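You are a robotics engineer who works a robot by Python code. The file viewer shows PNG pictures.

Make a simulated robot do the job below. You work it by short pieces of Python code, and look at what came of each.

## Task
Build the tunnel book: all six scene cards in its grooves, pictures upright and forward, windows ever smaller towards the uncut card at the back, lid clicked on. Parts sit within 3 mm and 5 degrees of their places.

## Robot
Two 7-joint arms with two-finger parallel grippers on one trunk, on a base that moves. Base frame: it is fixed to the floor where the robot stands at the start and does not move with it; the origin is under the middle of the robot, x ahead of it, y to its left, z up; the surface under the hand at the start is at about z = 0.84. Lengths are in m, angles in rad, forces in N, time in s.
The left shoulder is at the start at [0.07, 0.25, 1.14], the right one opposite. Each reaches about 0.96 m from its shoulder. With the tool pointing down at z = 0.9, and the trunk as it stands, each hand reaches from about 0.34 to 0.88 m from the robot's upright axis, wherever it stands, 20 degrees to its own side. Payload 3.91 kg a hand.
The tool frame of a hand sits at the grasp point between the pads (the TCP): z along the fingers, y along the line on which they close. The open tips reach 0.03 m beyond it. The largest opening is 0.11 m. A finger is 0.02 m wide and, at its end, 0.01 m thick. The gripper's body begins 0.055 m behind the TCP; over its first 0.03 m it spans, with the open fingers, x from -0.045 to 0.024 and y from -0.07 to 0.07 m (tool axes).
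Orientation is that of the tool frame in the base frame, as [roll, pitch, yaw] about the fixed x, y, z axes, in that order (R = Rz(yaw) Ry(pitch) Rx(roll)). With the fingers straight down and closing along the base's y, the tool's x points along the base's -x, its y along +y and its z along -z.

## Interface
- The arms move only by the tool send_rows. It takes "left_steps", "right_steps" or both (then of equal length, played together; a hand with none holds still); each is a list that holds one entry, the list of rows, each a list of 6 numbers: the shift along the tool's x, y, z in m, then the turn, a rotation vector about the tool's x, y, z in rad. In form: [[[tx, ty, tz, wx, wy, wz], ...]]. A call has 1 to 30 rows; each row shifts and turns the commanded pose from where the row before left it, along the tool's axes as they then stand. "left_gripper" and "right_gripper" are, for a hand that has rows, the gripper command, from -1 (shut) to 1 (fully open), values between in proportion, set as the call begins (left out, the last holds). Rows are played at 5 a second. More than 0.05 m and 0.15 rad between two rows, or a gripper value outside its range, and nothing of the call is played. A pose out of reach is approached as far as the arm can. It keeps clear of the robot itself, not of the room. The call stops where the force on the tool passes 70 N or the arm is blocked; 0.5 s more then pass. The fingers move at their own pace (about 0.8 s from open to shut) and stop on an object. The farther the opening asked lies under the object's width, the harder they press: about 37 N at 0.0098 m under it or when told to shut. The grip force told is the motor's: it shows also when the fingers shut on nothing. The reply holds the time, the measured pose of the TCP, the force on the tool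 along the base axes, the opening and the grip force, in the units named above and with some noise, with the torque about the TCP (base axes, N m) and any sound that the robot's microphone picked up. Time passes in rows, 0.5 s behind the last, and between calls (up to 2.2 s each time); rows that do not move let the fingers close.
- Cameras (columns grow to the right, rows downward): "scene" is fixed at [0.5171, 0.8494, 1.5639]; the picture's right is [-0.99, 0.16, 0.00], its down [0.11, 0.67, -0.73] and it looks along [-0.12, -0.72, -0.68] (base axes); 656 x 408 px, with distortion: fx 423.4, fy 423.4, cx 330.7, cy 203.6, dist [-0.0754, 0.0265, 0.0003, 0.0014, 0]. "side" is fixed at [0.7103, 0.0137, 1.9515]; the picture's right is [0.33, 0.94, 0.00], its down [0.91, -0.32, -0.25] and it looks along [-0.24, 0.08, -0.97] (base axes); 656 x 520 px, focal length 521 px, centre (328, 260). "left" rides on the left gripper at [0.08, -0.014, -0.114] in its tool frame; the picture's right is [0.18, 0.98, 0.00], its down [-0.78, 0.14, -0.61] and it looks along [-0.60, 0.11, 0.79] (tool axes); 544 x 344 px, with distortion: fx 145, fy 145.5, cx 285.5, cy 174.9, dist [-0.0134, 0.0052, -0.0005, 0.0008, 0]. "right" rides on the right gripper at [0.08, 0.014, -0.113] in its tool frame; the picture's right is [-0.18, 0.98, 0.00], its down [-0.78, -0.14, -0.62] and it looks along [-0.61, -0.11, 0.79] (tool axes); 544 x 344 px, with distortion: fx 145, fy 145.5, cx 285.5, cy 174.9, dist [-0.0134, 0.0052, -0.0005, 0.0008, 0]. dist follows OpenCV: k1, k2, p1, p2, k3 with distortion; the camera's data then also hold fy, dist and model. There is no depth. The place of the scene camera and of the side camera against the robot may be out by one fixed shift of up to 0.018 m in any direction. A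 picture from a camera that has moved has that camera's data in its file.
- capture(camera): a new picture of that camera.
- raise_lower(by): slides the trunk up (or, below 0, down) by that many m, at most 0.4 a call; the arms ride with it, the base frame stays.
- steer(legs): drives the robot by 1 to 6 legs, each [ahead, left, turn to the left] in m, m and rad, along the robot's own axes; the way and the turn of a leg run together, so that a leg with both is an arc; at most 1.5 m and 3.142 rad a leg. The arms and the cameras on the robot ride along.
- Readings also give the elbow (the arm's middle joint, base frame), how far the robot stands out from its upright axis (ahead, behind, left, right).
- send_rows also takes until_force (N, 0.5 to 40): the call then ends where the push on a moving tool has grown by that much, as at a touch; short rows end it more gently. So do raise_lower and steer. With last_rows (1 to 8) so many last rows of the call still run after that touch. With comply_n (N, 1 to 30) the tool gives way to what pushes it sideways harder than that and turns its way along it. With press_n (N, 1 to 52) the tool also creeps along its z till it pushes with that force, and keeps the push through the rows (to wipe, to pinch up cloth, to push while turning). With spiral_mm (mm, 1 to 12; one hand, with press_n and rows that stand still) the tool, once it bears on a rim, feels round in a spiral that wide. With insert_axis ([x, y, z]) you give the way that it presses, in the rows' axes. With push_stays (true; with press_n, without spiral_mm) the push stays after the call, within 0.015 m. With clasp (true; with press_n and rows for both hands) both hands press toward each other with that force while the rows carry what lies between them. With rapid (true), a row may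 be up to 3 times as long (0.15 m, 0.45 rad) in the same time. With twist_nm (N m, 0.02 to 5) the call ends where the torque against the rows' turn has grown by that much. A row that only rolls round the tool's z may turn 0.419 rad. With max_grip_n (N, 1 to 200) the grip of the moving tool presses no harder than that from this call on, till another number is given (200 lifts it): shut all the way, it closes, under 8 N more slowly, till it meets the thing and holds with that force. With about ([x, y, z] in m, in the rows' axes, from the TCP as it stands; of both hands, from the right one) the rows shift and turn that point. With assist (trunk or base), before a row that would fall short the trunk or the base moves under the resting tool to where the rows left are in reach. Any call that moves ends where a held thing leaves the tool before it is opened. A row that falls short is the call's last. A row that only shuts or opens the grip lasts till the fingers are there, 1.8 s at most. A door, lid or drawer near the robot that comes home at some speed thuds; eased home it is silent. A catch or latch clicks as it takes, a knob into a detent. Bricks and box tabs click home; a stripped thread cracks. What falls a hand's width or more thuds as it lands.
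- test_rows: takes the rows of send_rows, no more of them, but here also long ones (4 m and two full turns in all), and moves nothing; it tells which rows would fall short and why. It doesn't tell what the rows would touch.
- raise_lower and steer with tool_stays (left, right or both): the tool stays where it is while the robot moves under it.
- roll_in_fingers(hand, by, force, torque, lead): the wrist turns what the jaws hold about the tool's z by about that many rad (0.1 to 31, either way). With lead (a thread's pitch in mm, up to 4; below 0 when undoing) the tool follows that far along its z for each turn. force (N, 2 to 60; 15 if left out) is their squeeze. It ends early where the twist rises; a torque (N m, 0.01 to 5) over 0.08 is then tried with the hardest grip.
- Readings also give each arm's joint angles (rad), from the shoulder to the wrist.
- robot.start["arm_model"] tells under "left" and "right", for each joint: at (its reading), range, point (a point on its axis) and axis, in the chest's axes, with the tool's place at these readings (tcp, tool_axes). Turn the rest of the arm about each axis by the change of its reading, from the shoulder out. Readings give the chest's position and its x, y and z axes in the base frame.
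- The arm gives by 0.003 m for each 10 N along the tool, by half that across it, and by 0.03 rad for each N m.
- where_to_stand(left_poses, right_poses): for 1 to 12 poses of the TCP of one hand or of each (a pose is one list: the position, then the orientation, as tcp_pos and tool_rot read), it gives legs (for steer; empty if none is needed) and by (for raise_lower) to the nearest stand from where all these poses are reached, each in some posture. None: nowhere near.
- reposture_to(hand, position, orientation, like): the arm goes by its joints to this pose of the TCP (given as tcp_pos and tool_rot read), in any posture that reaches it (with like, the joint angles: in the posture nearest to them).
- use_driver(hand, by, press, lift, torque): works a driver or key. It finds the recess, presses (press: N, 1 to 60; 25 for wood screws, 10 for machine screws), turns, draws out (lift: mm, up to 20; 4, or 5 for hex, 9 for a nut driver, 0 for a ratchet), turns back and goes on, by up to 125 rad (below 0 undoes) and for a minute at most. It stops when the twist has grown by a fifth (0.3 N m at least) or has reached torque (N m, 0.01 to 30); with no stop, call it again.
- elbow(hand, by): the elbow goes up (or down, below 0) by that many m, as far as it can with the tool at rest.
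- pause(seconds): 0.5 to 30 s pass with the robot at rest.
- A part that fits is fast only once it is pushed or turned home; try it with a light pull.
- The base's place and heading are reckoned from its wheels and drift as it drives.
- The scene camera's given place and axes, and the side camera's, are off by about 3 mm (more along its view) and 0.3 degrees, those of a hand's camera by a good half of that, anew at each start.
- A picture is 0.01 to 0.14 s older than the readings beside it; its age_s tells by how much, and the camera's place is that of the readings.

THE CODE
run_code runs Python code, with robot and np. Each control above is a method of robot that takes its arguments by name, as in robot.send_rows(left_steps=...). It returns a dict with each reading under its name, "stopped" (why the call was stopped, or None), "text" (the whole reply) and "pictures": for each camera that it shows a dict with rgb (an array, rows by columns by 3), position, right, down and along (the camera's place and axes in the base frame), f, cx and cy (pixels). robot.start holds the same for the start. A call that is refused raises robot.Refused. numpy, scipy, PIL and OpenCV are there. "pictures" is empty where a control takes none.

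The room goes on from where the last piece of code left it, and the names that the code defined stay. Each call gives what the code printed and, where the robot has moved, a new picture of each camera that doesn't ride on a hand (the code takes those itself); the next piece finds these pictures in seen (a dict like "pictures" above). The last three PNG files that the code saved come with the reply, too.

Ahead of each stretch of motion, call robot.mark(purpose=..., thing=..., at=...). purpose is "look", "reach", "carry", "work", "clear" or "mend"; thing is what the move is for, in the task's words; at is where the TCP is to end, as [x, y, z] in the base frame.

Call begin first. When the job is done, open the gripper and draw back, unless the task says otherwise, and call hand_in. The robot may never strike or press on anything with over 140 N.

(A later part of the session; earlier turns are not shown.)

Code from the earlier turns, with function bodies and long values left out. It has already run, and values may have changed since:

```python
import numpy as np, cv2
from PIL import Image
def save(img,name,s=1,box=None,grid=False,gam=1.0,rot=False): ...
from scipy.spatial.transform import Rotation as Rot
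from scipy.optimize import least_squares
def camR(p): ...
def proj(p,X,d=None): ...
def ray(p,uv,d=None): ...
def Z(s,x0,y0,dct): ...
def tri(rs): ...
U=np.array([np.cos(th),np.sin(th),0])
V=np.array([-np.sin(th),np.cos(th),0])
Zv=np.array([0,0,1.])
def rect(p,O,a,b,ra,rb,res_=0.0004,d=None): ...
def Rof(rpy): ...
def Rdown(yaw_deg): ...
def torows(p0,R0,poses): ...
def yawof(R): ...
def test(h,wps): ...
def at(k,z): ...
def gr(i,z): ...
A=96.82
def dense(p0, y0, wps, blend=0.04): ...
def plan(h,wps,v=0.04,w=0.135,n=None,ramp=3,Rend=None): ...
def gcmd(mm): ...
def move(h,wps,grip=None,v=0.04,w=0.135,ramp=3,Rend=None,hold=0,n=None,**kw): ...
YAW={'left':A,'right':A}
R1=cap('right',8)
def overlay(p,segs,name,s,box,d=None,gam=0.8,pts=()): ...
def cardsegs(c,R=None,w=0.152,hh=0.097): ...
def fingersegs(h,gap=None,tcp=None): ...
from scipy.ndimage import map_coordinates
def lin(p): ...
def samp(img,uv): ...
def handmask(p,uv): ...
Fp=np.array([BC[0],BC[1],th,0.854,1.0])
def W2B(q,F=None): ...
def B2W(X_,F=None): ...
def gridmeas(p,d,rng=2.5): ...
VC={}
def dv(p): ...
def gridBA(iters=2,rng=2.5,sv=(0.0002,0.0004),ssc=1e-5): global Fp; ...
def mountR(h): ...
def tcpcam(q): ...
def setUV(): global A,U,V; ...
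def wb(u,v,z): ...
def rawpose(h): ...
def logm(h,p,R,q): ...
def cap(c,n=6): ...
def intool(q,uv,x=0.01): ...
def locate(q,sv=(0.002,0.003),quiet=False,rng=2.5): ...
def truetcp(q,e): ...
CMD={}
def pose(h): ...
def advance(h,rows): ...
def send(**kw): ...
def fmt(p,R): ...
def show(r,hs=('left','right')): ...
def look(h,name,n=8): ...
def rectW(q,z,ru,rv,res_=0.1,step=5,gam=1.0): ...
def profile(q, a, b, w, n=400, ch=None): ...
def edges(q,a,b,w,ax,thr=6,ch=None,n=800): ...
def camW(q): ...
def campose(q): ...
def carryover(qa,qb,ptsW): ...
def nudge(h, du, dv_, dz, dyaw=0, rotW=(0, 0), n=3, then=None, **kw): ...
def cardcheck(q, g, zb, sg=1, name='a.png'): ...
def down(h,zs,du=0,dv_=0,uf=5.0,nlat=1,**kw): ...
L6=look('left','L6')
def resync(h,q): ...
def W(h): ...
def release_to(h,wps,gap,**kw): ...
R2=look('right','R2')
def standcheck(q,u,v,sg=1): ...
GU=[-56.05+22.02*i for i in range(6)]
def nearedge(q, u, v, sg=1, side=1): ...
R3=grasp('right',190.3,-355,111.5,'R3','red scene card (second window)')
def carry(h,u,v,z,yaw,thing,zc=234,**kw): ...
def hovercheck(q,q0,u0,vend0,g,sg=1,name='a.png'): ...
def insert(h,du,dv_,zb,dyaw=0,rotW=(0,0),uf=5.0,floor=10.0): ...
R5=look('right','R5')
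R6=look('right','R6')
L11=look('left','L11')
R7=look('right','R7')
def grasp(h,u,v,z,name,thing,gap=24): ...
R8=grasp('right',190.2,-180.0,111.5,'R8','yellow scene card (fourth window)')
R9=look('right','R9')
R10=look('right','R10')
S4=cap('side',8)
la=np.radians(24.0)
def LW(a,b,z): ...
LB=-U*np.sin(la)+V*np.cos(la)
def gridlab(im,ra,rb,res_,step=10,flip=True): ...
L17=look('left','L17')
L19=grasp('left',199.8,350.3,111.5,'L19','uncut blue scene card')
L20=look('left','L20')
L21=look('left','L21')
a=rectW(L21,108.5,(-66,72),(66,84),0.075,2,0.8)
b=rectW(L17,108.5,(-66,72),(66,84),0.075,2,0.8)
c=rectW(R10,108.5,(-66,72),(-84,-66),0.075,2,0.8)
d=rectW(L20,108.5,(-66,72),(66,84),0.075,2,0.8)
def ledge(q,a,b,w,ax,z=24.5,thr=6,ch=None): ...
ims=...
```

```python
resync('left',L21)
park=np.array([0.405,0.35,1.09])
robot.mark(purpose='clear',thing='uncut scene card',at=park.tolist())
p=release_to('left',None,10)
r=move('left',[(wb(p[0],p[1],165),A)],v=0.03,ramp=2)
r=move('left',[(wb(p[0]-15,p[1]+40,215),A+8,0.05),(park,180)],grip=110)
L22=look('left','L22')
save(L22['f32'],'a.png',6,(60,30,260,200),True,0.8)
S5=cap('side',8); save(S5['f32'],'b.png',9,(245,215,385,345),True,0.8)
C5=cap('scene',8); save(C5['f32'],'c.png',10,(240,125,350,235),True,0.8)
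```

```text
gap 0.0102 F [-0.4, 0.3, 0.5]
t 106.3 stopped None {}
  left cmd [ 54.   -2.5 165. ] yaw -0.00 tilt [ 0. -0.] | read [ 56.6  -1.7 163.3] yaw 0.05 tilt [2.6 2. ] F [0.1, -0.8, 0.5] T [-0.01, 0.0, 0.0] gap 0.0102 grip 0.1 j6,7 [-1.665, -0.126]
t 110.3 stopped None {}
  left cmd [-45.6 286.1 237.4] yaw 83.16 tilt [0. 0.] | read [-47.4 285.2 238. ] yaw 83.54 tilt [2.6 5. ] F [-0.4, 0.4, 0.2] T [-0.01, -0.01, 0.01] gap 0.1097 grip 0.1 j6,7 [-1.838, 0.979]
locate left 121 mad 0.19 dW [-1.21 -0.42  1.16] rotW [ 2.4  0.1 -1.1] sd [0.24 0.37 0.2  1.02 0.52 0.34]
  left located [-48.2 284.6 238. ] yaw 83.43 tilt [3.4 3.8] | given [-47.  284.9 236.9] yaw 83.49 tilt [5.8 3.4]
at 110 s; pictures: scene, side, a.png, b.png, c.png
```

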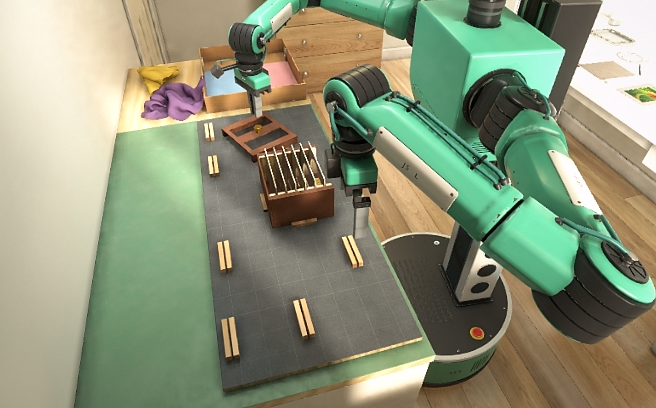

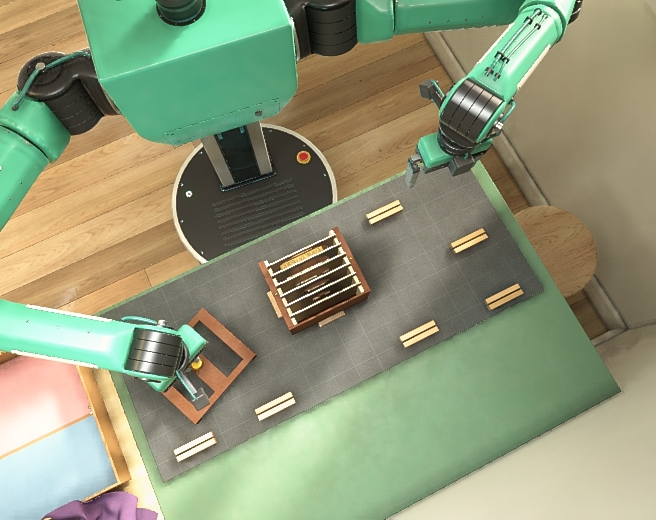

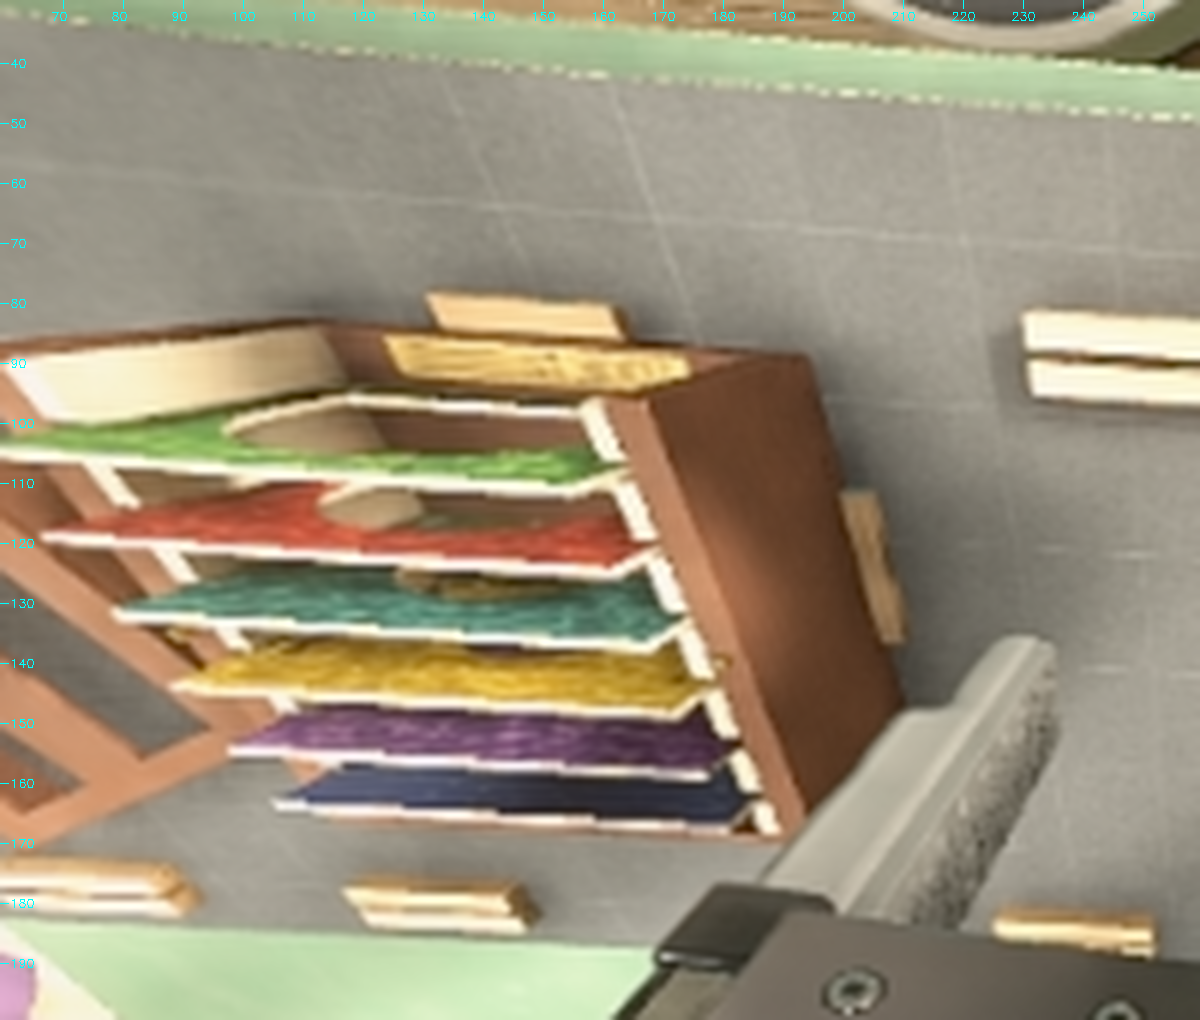

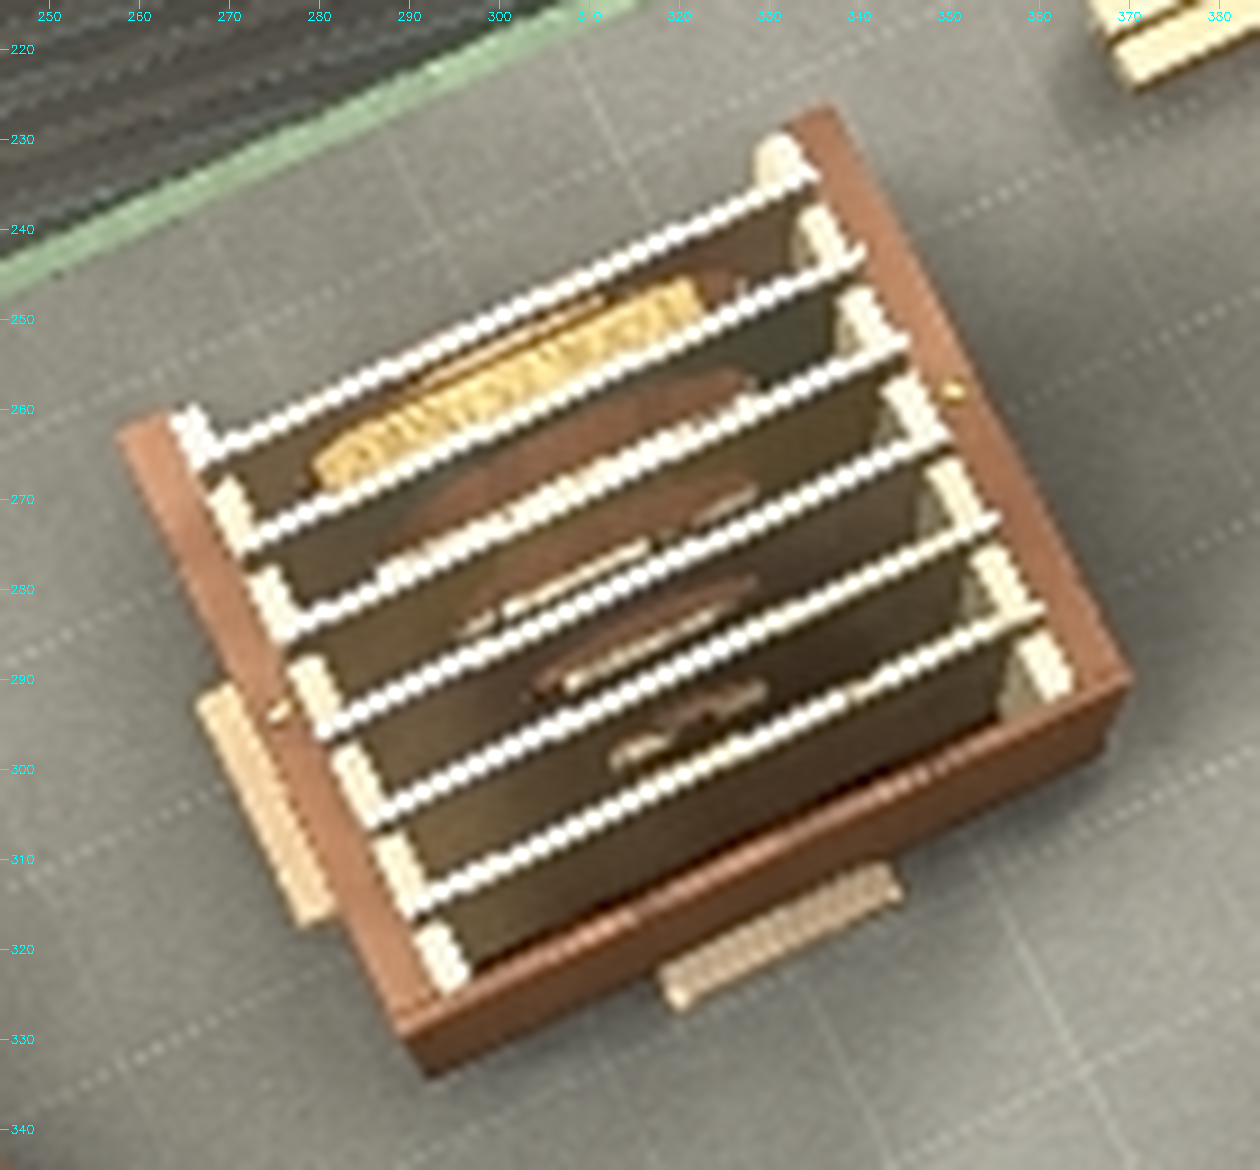

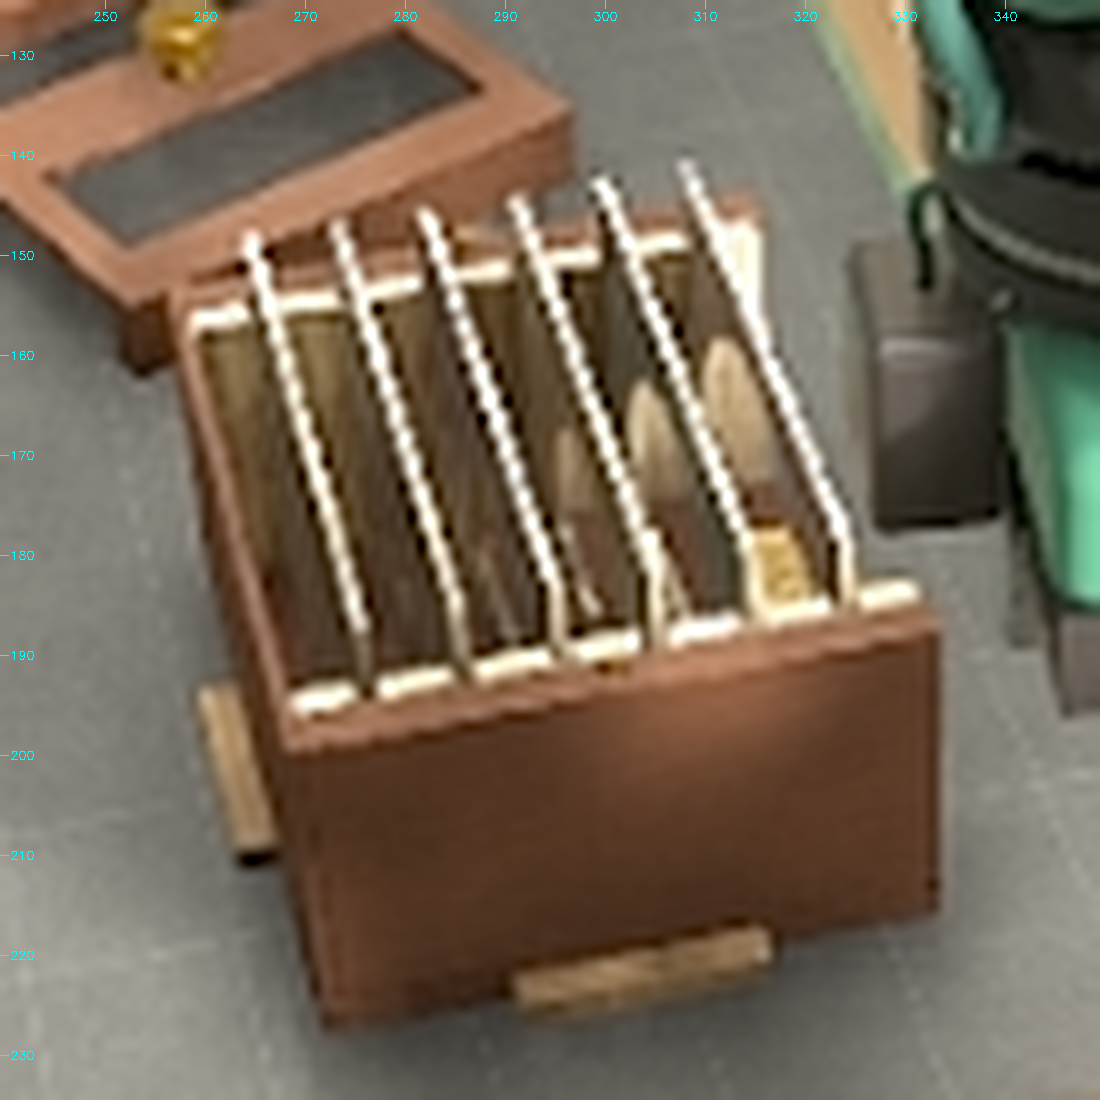

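```python
R13=look('right','R13')
def lidsegs(dm):
    a,b,wa,w0,w1=dm; S=[]
    for s in(-1,1):
        S+=[((s*a,-b+3),(s*a,b-3),(s,0)),((-a+3,s*b),(a-3,s*b),(0,s))]
        S+=[((-wa+3,s*w0),(wa-3,s*w0),(0,s)),((-wa+3,s*w1),(wa-3,s*w1),(0,-s))]
        for t in(-1,1): S+=[((t*wa,s*(w0+3)),(t*wa,s*(w1-3)),(-t,0))]
    P_=[];T_=[];N_=[]
    for (p,q,n),cnt in zip(S,[18,16,14,14,5,5]*2):
        p=np.array(p,float);q=np.array(q,float)
        for t in np.linspace(0,1,cnt): P_.append(np.r_[p+(q-p)*t,0]);T_.append(np.r_[(q-p)/np.linalg.norm(q-p),0]);N_.append(np.r_[n,0])
    return np.array(P_),np.array(T_),np.array(N_,float)
def lidX(x,Pl): return W2B((Pl@Rot.from_euler('xyz',x[3:6]).as_matrix().T+x[:3])/1e3)
def lidmeas(q,x,dm,rng=2.0,mask=None):
    Pl,T_,N_=lidsegs(dm); d=dv(q); uv=proj(q,lidX(x,Pl),d); t=proj(q,lidX(x,Pl+T_),d)-uv; no=proj(q,lidX(x,Pl+N_),d)-uv
    t/=np.linalg.norm(t,axis=1)[:,None]; n=np.c_[-t[:,1],t[:,0]]; n*=np.sign((n*no).sum(1))[:,None]
    ok=handmask(q,uv)
    if q['cam']=='right': ok=(uv[:,1]>4)&(uv[:,0]>4)&(uv[:,0]<539)&(uv[:,1]<178-(uv[:,0]-385)*0.125)&~((uv[:,1]>136)&(np.abs(uv[:,0]-284)<(q.get('gap',0.03)*560+17)))
    if mask is not None: ok&=mask(uv,Pl)
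    offs=np.arange(-rng-1,rng+1.01,0.1); img=q['f32'][...,0].astype(float); out=[]
    for i in np.where(ok)[0]:
        g=uv[i]+offs[None,:,None]*n[i]+np.linspace(-2,2,5)[:,None,None]*t[i]
        pr=map_coordinates(img,[g[...,1],g[...,0]],order=3,mode='nearest',prefilter=False).mean(0); gr=-np.gradient(pr,offs)[10:-10]
        j=np.argmax(gr)
        if 0<j<len(gr)-1 and gr[j]>8: out.append((i,uv[i]+n[i]*(offs[j+10]+0.05*(gr[j-1]-gr[j+1])/(gr[j-1]-2*gr[j]+gr[j+1]-1e-9)),n[i]))
    return np.array([o[0] for o in out],int),np.array([o[1] for o in out]).reshape(-1,2),np.array([o[2] for o in out]).reshape(-1,2)
def lidfit(qs,x,dm,sx=(5,5,3,.01,.01,.05),freedim=False,iters=3,rng=2.0,mask=None):
    x0=np.array(x,float); z=np.r_[x,dm,np.zeros(len(qs))]
    for it in range(iters):
        M=[lidmeas(q,z[:6],z[6:11],rng if it==0 else 1.5,mask) for q in qs]
        def rs(z,rep=False):
            Pl=lidsegs(z[6:11])[0]; r=[]
            for k,(q,(i,uv,n)) in enumerate(zip(qs,M)):
                e=((proj(q,lidX(z[:6],Pl[i]),dv(q))-uv)*n).sum(1)+z[11+k]; a=e/0.15; r.append(np.sign(a)*np.sqrt(4*np.log1p(a*a/4)))
                if rep: print('  ',q['cam'],len(i),'mad %.2f bias %.2f'%(1.48*np.median(np.abs(e)),z[11+k]))
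            return np.r_[np.concatenate(r),(z[:6]-x0)/sx,(z[6:11]-dm)/(2 if freedim else 1e-3),z[11:]/0.2]
        s=least_squares(rs,z,x_scale=np.r_[1,1,1,.01,.01,.01,np.ones(5+len(qs))]); z=s.x
    rs(z,True); sd=np.sqrt(np.diag(np.linalg.inv(s.jac.T@s.jac)))
    print('lid uvz',np.round(z[:3],2),'roll,pitch,yaw deg',np.round(np.degrees(z[3:6]),2),'dims',np.round(z[6:11],2),'sd',np.round(sd[:3],2),np.round(np.degrees(sd[3:6]),2))
    return z[:6],z[6:11]
def lidoverlay(q,x,dm,name,s,box):
    Pl,T_,_=lidsegs(dm); return overlay(q,[(a,b,(0,255,0)) for a,b in zip(lidX(x,Pl-T_*2),lidX(x,Pl+T_*2))],name,s,box,dv(q))
xl=np.array([48.2,-283.9,24.5,0,0,la]); dm=np.array([75,89,62,18,66.])
xl,dm=lidfit([R13,S4,R2,C5,R7],xl,dm,freedim=True)
xl13,_=lidfit([R13],xl,dm,sx=(5,5,.5,.003,.003,.05))
lidoverlay(R13,xl,dm,'a.png',7,(190,40,370,190))
im=gridlab(rect(R13,wb(xl13[0],xl13[1],43.5),U,-V,(-.02,.02),(-.02,.02),.00007,dv(R13)).copy(),(-20,20),(-20,20),.07,5)
im2=gridlab(rect(S4,wb(xl[0],xl[1],43.5),U,-V,(-.02,.02),(-.02,.02),.00007,dv(S4)).copy(),(-20,20),(-20,20),.07,5)
im3=gridlab(rect(R2,wb(xl[0],xl[1],43.5),U,-V,(-.02,.02),(-.02,.02),.00007,dv(R2)).copy(),(-20,20),(-20,20),.07,5)
Image.fromarray(np.hstack([im,im2,im3])).save('b.png')
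```

```text
locate right 65 mad 0.12 dW [-1.23  1.8  -0.61] rotW [-3.5  1.3  1.2] sd [0.22 0.2  0.12 0.84 0.69 0.51]
  right located [  46.2 -284.7  112.9] yaw -65.86 tilt [-4.5 -5.4] | given [  47.5 -286.   113.3] yaw -65.93 tilt [-1.8 -2.8]
   right 115 mad 0.15 bias 0.13
   side 144 mad 0.14 bias 0.05
   right 132 mad 0.10 bias 0.12
   scene 138 mad 0.21 bias 0.08
   right 88 mad 0.30 bias 0.02
lid uvz [  48.11 -283.71   25.45] roll,pitch,yaw deg [ 0.17 -0.2  23.77] dims [74.96 88.94 62.24 17.89 66.03] sd [0.03 0.02 0.05] [0.03 0.04 0.02]
   right 115 mad 0.11 bias 0.15
lid uvz [  48.06 -283.52   25.32] roll,pitch,yaw deg [-0.   -0.03 23.81] dims [74.96 88.94 62.24 17.89 66.03] sd [0.03 0.04 0.07] [0.07 0.07 0.03]
at 110 s; pictures: a.png, b.png
```

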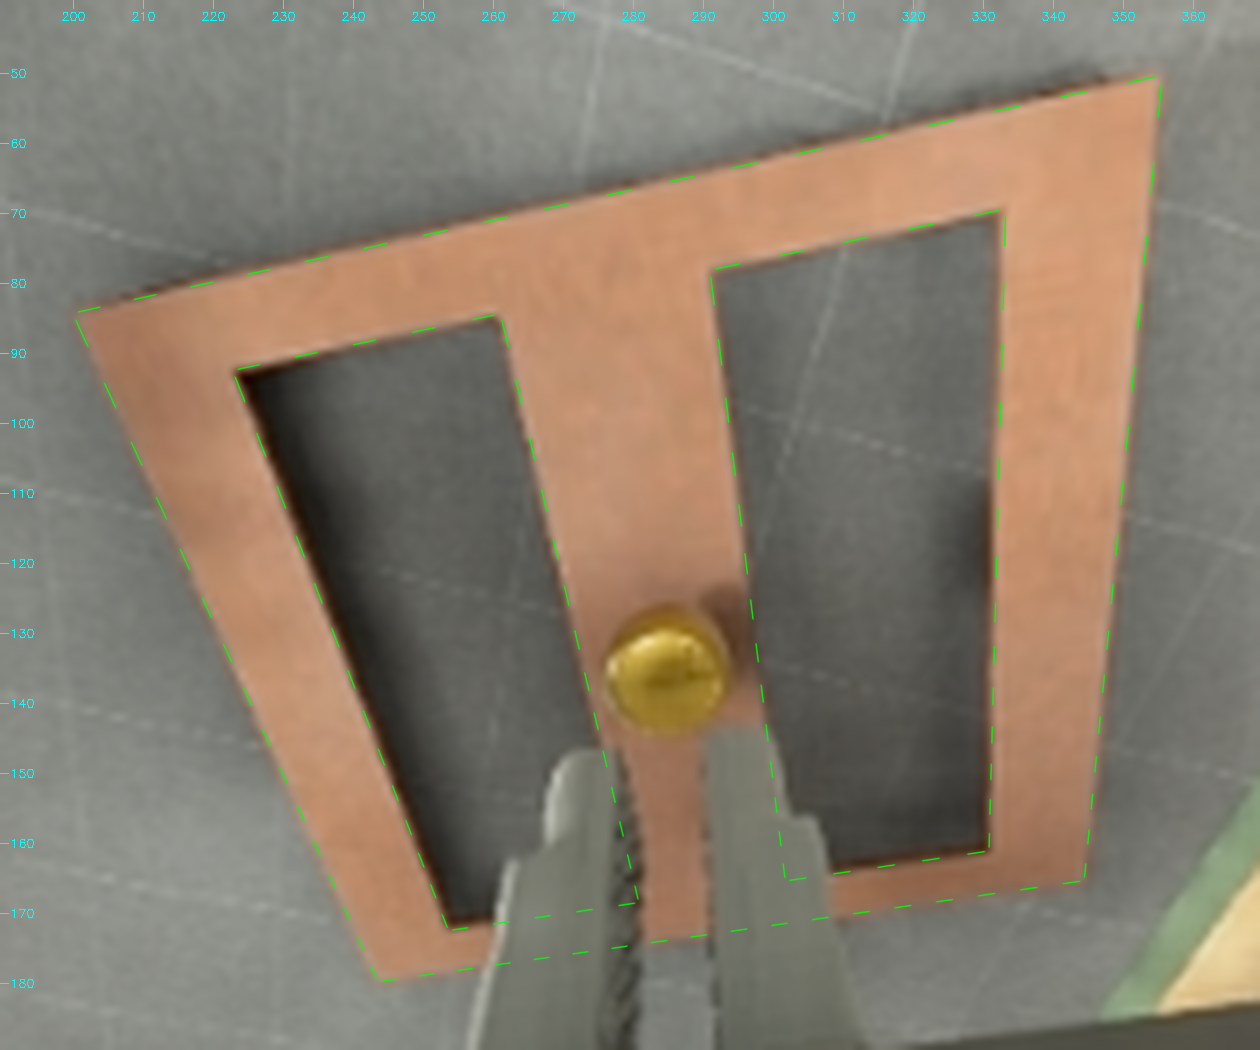

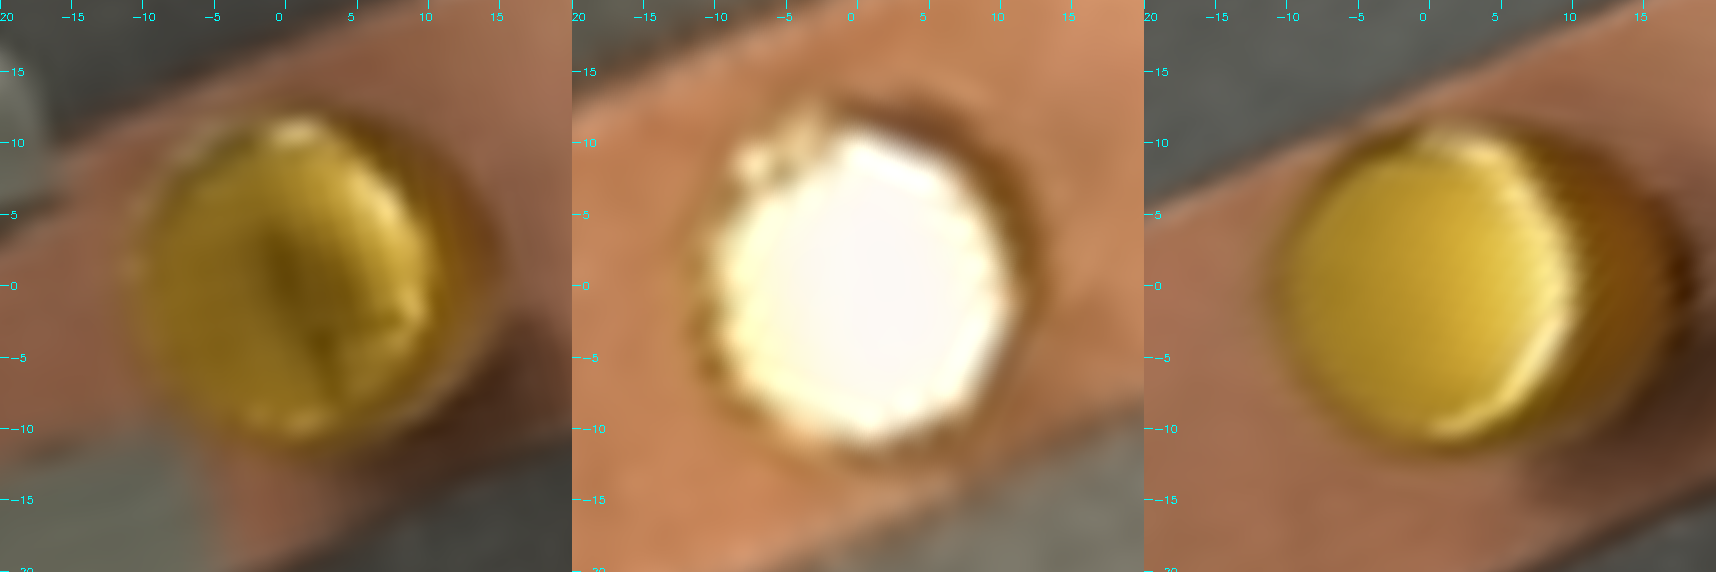

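```python
p,R=truetcp(R13,VC[id(R13)]); y=yawof(R)
CMD['right']=(p,Rdown(y)@Rot.from_rotvec([-.0025,-.0035,0]).as_matrix()); YAW['right']=y
yg=A-90+23.8
robot.mark(purpose='reach',thing='knob of the lid',at=wb(46.6,-284.6,58.5).tolist())
r=move('right',[(wb(46.6,-284.6,58.5),yg)],grip=42,v=0.014,ramp=3)
r=send(right_steps=[[[0.]*6]],right_gripper=-1); show(r,('right',))
R14=look('right','R14')
xl14,_=lidfit([R14],xl13,dm,sx=(5,5,2,.02,.02,.05))
lidoverlay(R14,xl14,dm,'a.png',6,(160,30,400,200));
```

```text
t 112.0 stopped None {}
  right cmd [  46.6 -284.6   58.5] yaw -66.20 tilt [0. 0.] | read [  49.9 -285.5   57.3] yaw -66.41 tilt [ 3.6 -2. ] F [0.2, -0.1, 0.7] T [-0.01, 0.02, 0.0] gap 0.0422 grip 0.0 j6,7 [1.424, 0.531]
t 112.8 stopped None {'left_mean force': [-0.05, 0.01, -0.18], 'right_mean force': [-0.39, 0.19, 0.14]}
  right cmd [  46.6 -284.6   58.5] yaw -66.20 tilt [0. 0.] | read [  49.5 -285.7   57.5] yaw -66.36 tilt [0.6 3. ] F [0.5, 0.0, -0.3] T [0.07, -0.01, 0.0] gap 0.0227 grip 37.3 j6,7 [1.422, 0.534]
locate right 47 mad 0.11 dW [-1.1   2.09 -0.56] rotW [-1.8  4.3  1.5] sd [0.16 0.15 0.09 0.85 0.61 0.4 ]
  right located [  47.7 -285.1   58. ] yaw -66.34 tilt [-1.3 -1.5] | given [  49.2 -286.8   58.2] yaw -66.43 tilt [-1.4  3.1]
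   right 93 mad 0.08 bias 0.18
lid uvz [  48.5  -284.61   25.31] roll,pitch,yaw deg [ 0.    0.17 23.83] dims [74.96 88.94 62.24 17.89 66.03] sd [0.03 0.04 0.06] [0.06 0.07 0.02]
at 113 s; pictures: scene, side, a.png
```

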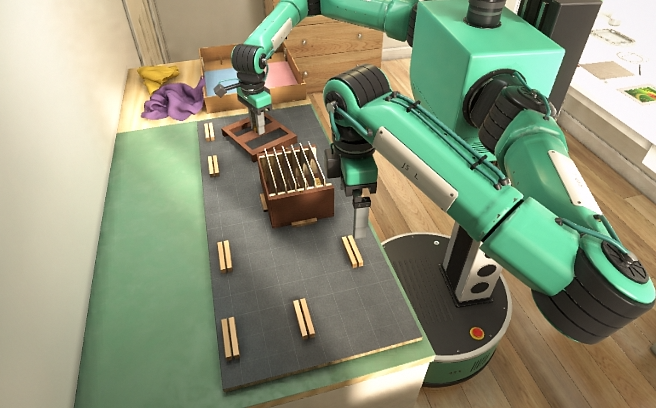

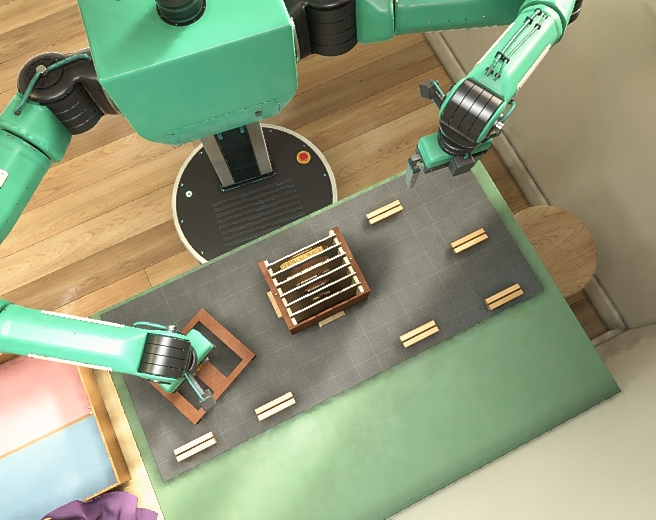

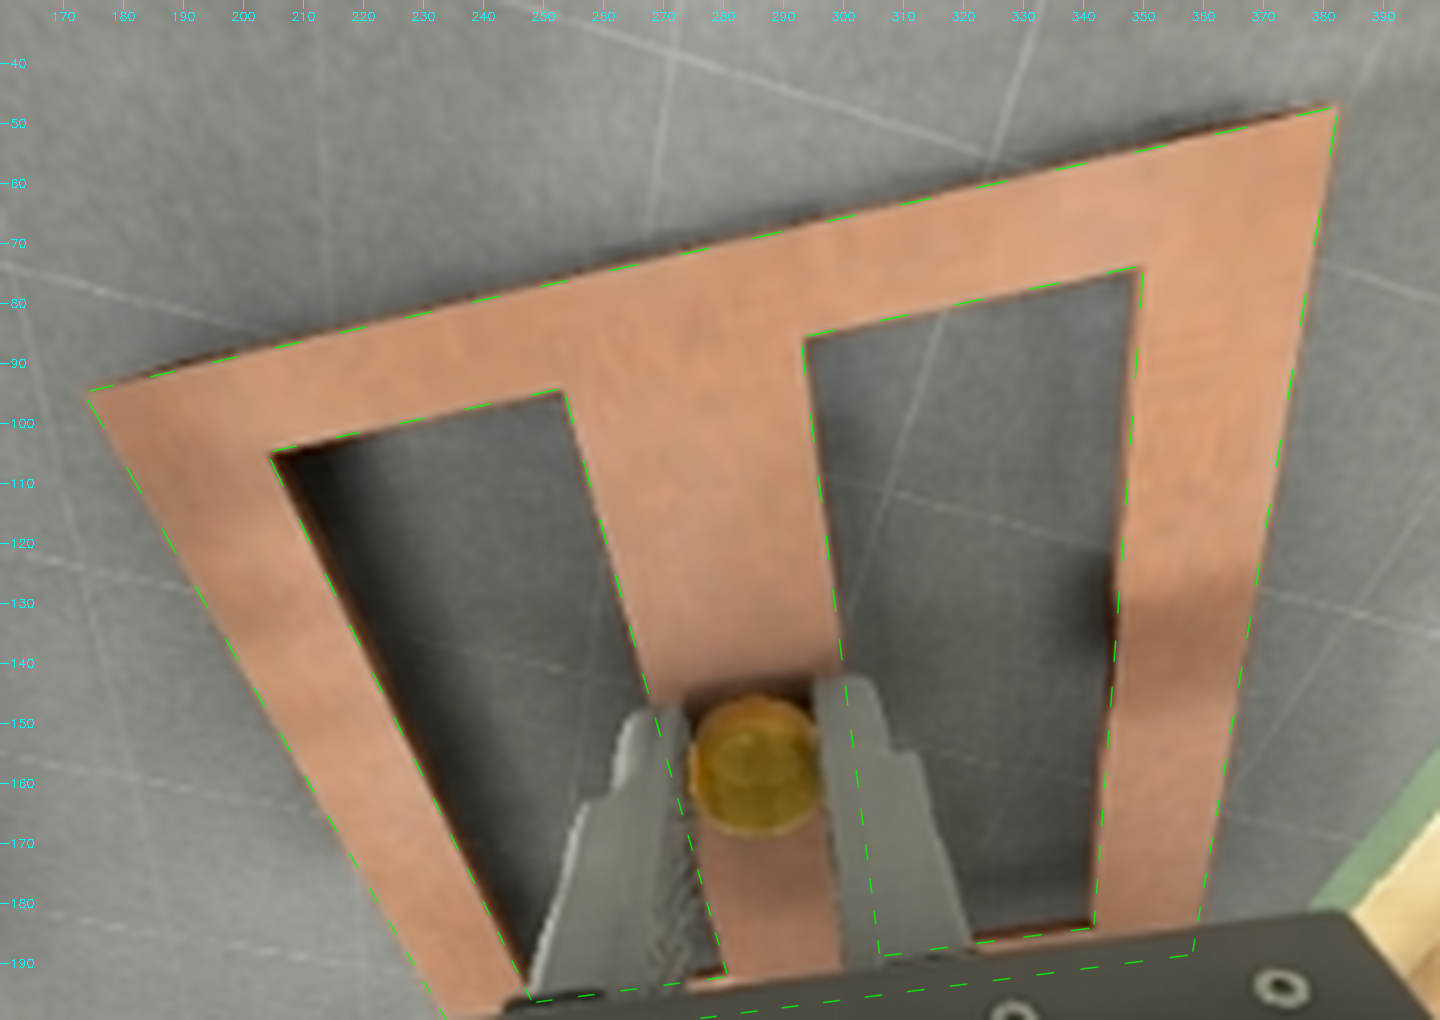

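```python
p=W('right'); y0=YAW['right']; y1=y0-23.83
robot.mark(purpose='carry',thing='lid onto the tunnel book',at=wb(-0.5,-1,148).tolist())
r=move('right',[(wb(p[0],p[1],p[2]+15),y0,0.001),(wb(p[0],p[1],195),y0,0.05),(wb(-0.5,-1,195),y1,0.02),(wb(-0.5,-1,172),y1)],v=0.035,ramp=4)
R15=look('right','R15')
def lidguess(q0,x0,q):
    pts=np.array([[0,0,0],[50,0,0],[0,50,0]])@Rot.from_euler('xyz',x0[3:]).as_matrix().T+x0[:3]
    c=carryover(q0,q,pts); a=(c[1]-c[0])/50;b=(c[2]-c[0])/50
    return np.r_[c[0],Rot.from_matrix(np.c_[a,b,np.cross(a,b)]).as_euler('xyz')]
g=lidguess(R14,xl14,R15); print(g[:3],np.degrees(g[3:]))
xl15,_=lidfit([R15],g,dm,sx=(3,3,2,.03,.03,.05))
lidoverlay(R15,xl15,dm,'a.png',6,(160,30,400,200));
L23=look('left','L23'); save(L23['f32'],'b.png',6,(20,30,260,200),True,0.8)
```

```text
t 116.7 stopped None {}
  right cmd [ -0.5  -1.  172. ] yaw 89.97 tilt [-0.  0.] | read [  2.7  -0.1 171.3] yaw 89.75 tilt [-1.6  3. ] F [-0.9, 0.6, -0.2] T [-0.04, 0.0, 0.0] gap 0.0227 grip 36.7 j6,7 [1.494, 1.436]
locate right 174 mad 0.12 dW [-1.47  1.52 -0.99] rotW [1.6 2.8 0.9] sd [0.13 0.14 0.08 0.51 0.22 0.16]
  right located [ -0.3  -1.4 171.1] yaw 89.79 tilt [0.1 2.5] | given [  1.5  -3.  171.8] yaw 89.73 tilt [-1.5  5.3]
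[  0.8036  -1.2473 138.3829] [ 0.08   -0.0717 -0.0457]
   right 77 mad 0.15 bias 0.11
lid uvz [  0.84  -1.28 138.54] roll,pitch,yaw deg [ 0.16 -0.16 -0.07] dims [74.96 88.94 62.24 17.89 66.03] sd [0.02 0.06 0.07] [0.11 0.11 0.03]
locate left 131 mad 0.21 dW [-0.75 -0.45  0.66] rotW [2.9 1.3 0.9] sd [0.26 0.35 0.18 0.94 0.59 0.35]
  left located [-48.  285.3 238.2] yaw 83.42 tilt [3.9 3.3] | given [-47.1 285.3 237.6] yaw 83.37 tilt [6.7 1.7]
at 117 s; pictures: scene, side, a.png, b.png
```

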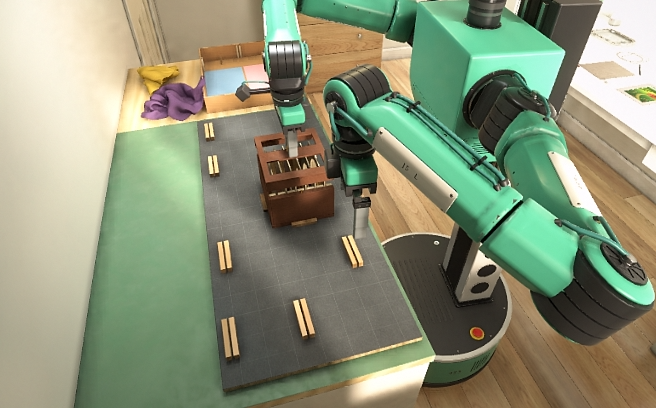

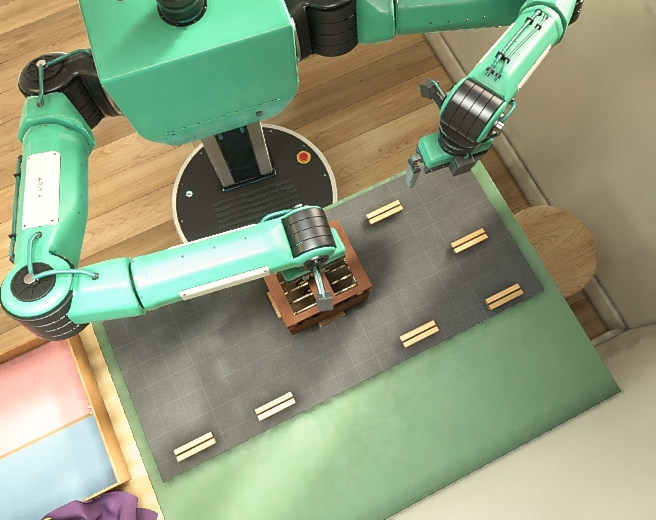

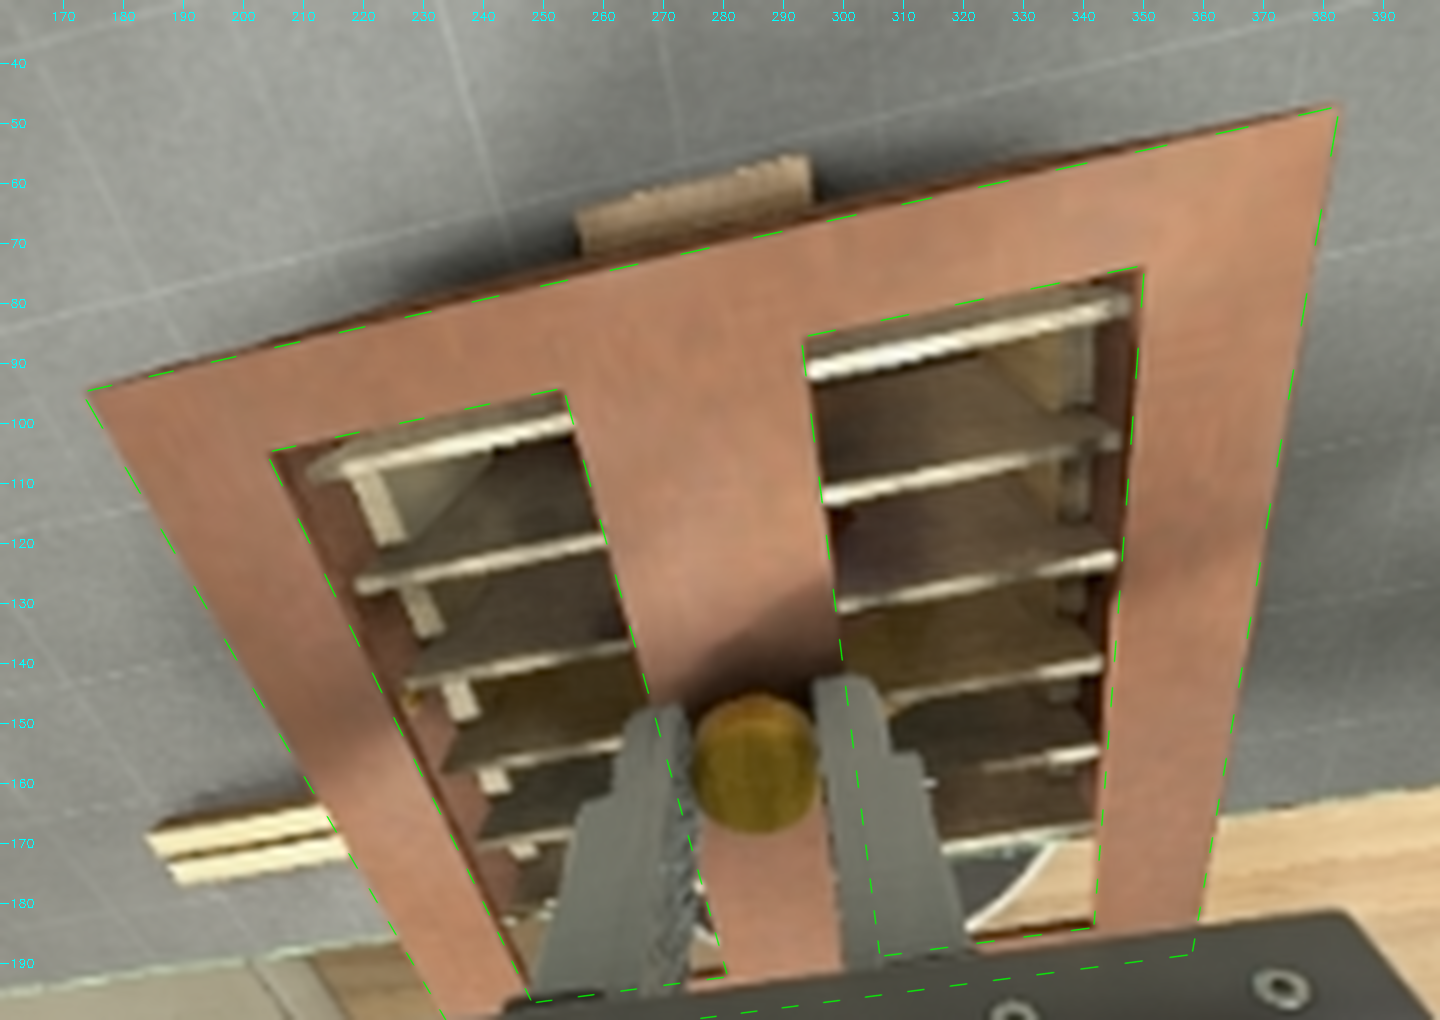

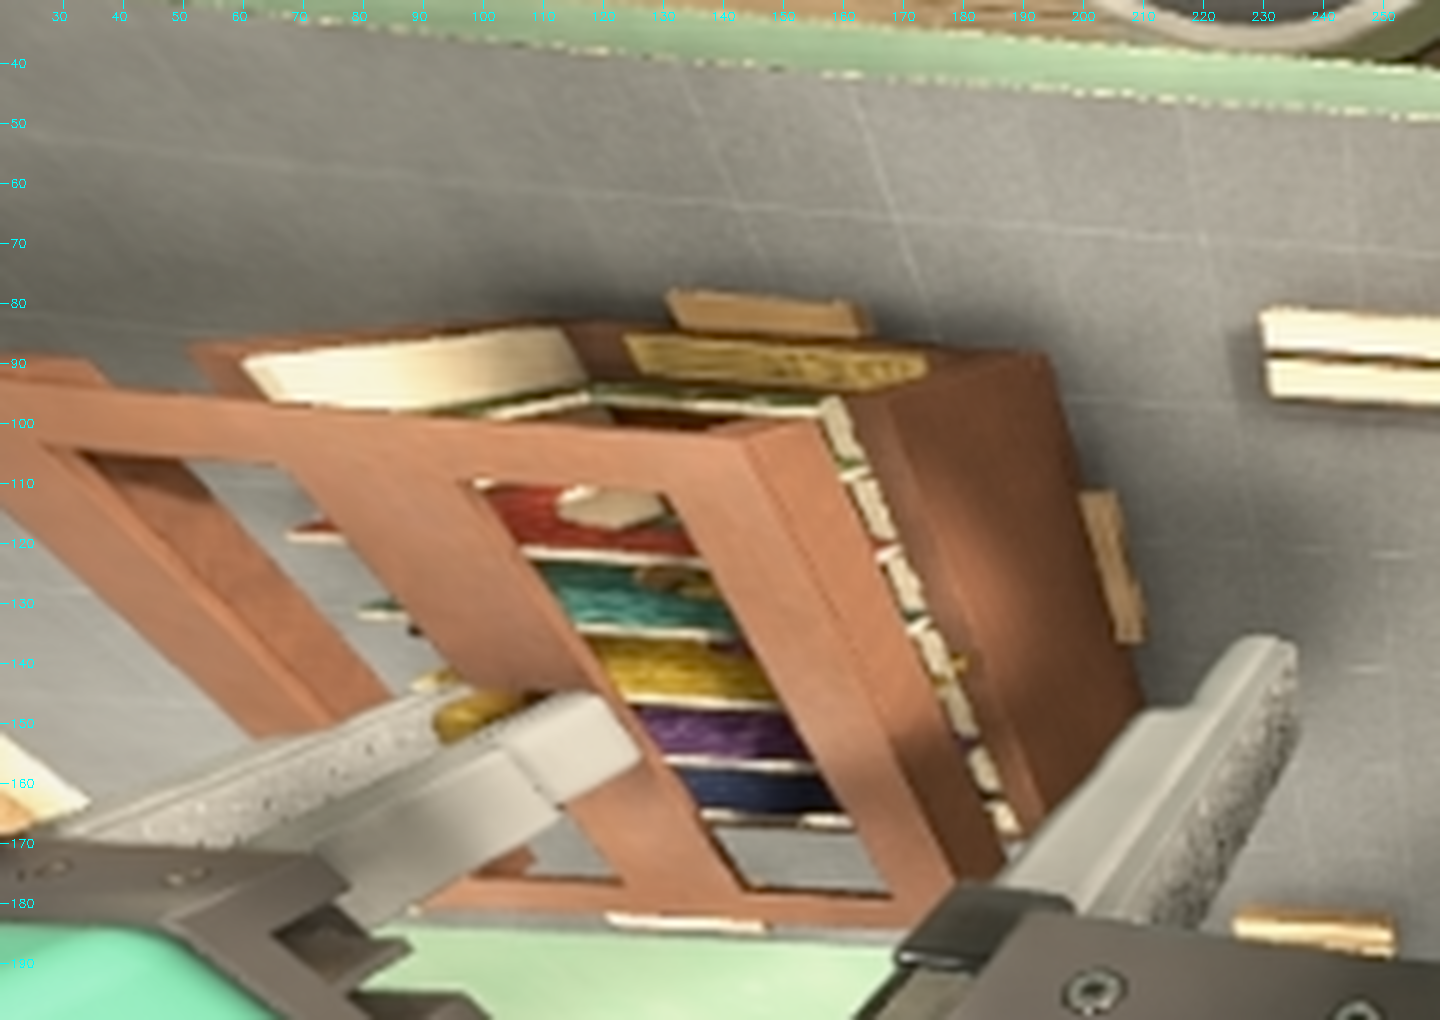

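```python
Image.fromarray(np.vstack([rectW(R15,108.7,(-66,72),(62,88),0.08,2,0.7),rectW(R15,108.7,(-66,72),(-88,-62),0.08,2,0.7),rectW(R15,90.5,(-66,72),(62,92),0.08,2,0.7),rectW(R15,90.5,(-66,72),(-92,-62),0.08,2,0.7)])).save('a.png')
for v in(45,-45): print(v,edges(R15,(-66,v,108.7),(66,v,108.7),(0,6,0),0,14,2))
for u in(43.5,21.5): print(u,edges(R15,(u,62,90.5),(u,84,90.5),(3,0,0),1,5,2),edges(R15,(u,-84,90.5),(u,-62,90.5),(3,0,0),1,3,2))
print('stop',edges(R15,(82,-45,10),(82,45,10),(1.5,0,0),1,8,0))
# pegs from the close pictures
pk={'L6':(L6,Z(6,190,10,dict(a=(1089,412)))['a']),'L17':(L17,Z(6,170,10,dict(a=(564,254)))['a']),'L21':(L21,Z(6,130,10,dict(a=(627,183)))['a']),'R5':(R5,Z(6,170,10,dict(a=(846,258)))['a']),'L11':(L11,Z(6,190,10,dict(a=(743,314)))['a'])}
print('left peg',B2W(tri([ray(q,uv,dv(q)) for q,uv in pk.values()]))*1e3)
for q,uv in ((R10,Z(6,170,10,dict(a=(667,309)))['a']),(R9,Z(6,170,10,dict(a=(677,309)))['a'])):
    c,v=ray(q,uv,dv(q)); print('right peg',B2W(c+v[0]*(Fp[3]+.093-c[2])/v[0,2])*1e3)
```

```text
45 [(-26.19, -14), (-13.79, 29), (-10.99, -24), (9.0, 68), (11.48, -46), (31.14, 74), (33.95, -82), (52.62, 112), (55.43, -93), (59.56, 18)]
-45 [(-57.57, 41), (-54.44, -63), (-13.63, 37), (-11.15, -27), (9.17, 61), (11.81, -59), (31.14, 90), (33.95, -94), (50.8, -34), (52.78, 138), (55.43, -117), (59.39, 31)]
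43.5 [(69.82, 31), (74.23, 8), (76.24, -56), (78.33, 8)] [(-82.6, 11), (-78.44, -4), (-75.93, 32), (-74.28, -9), (-72.44, 3), (-71.03, -3), (-68.86, -3)]
21.5 [(69.85, 29), (76.26, -39)] [(-82.65, 15), (-78.41, -7), (-76.37, 18), (-74.23, -10), (-72.22, -5), (-70.37, 9), (-68.11, -5)]
stop [(-30.02, 51), (29.46, -29)]
left peg [[ 0.4881 82.8853 93.1295]]
right peg [[  1.022  -83.4059  93.    ]]
right peg [[  0.5304 -82.9798  93.    ]]
at 117 s; pictures: a.png
```

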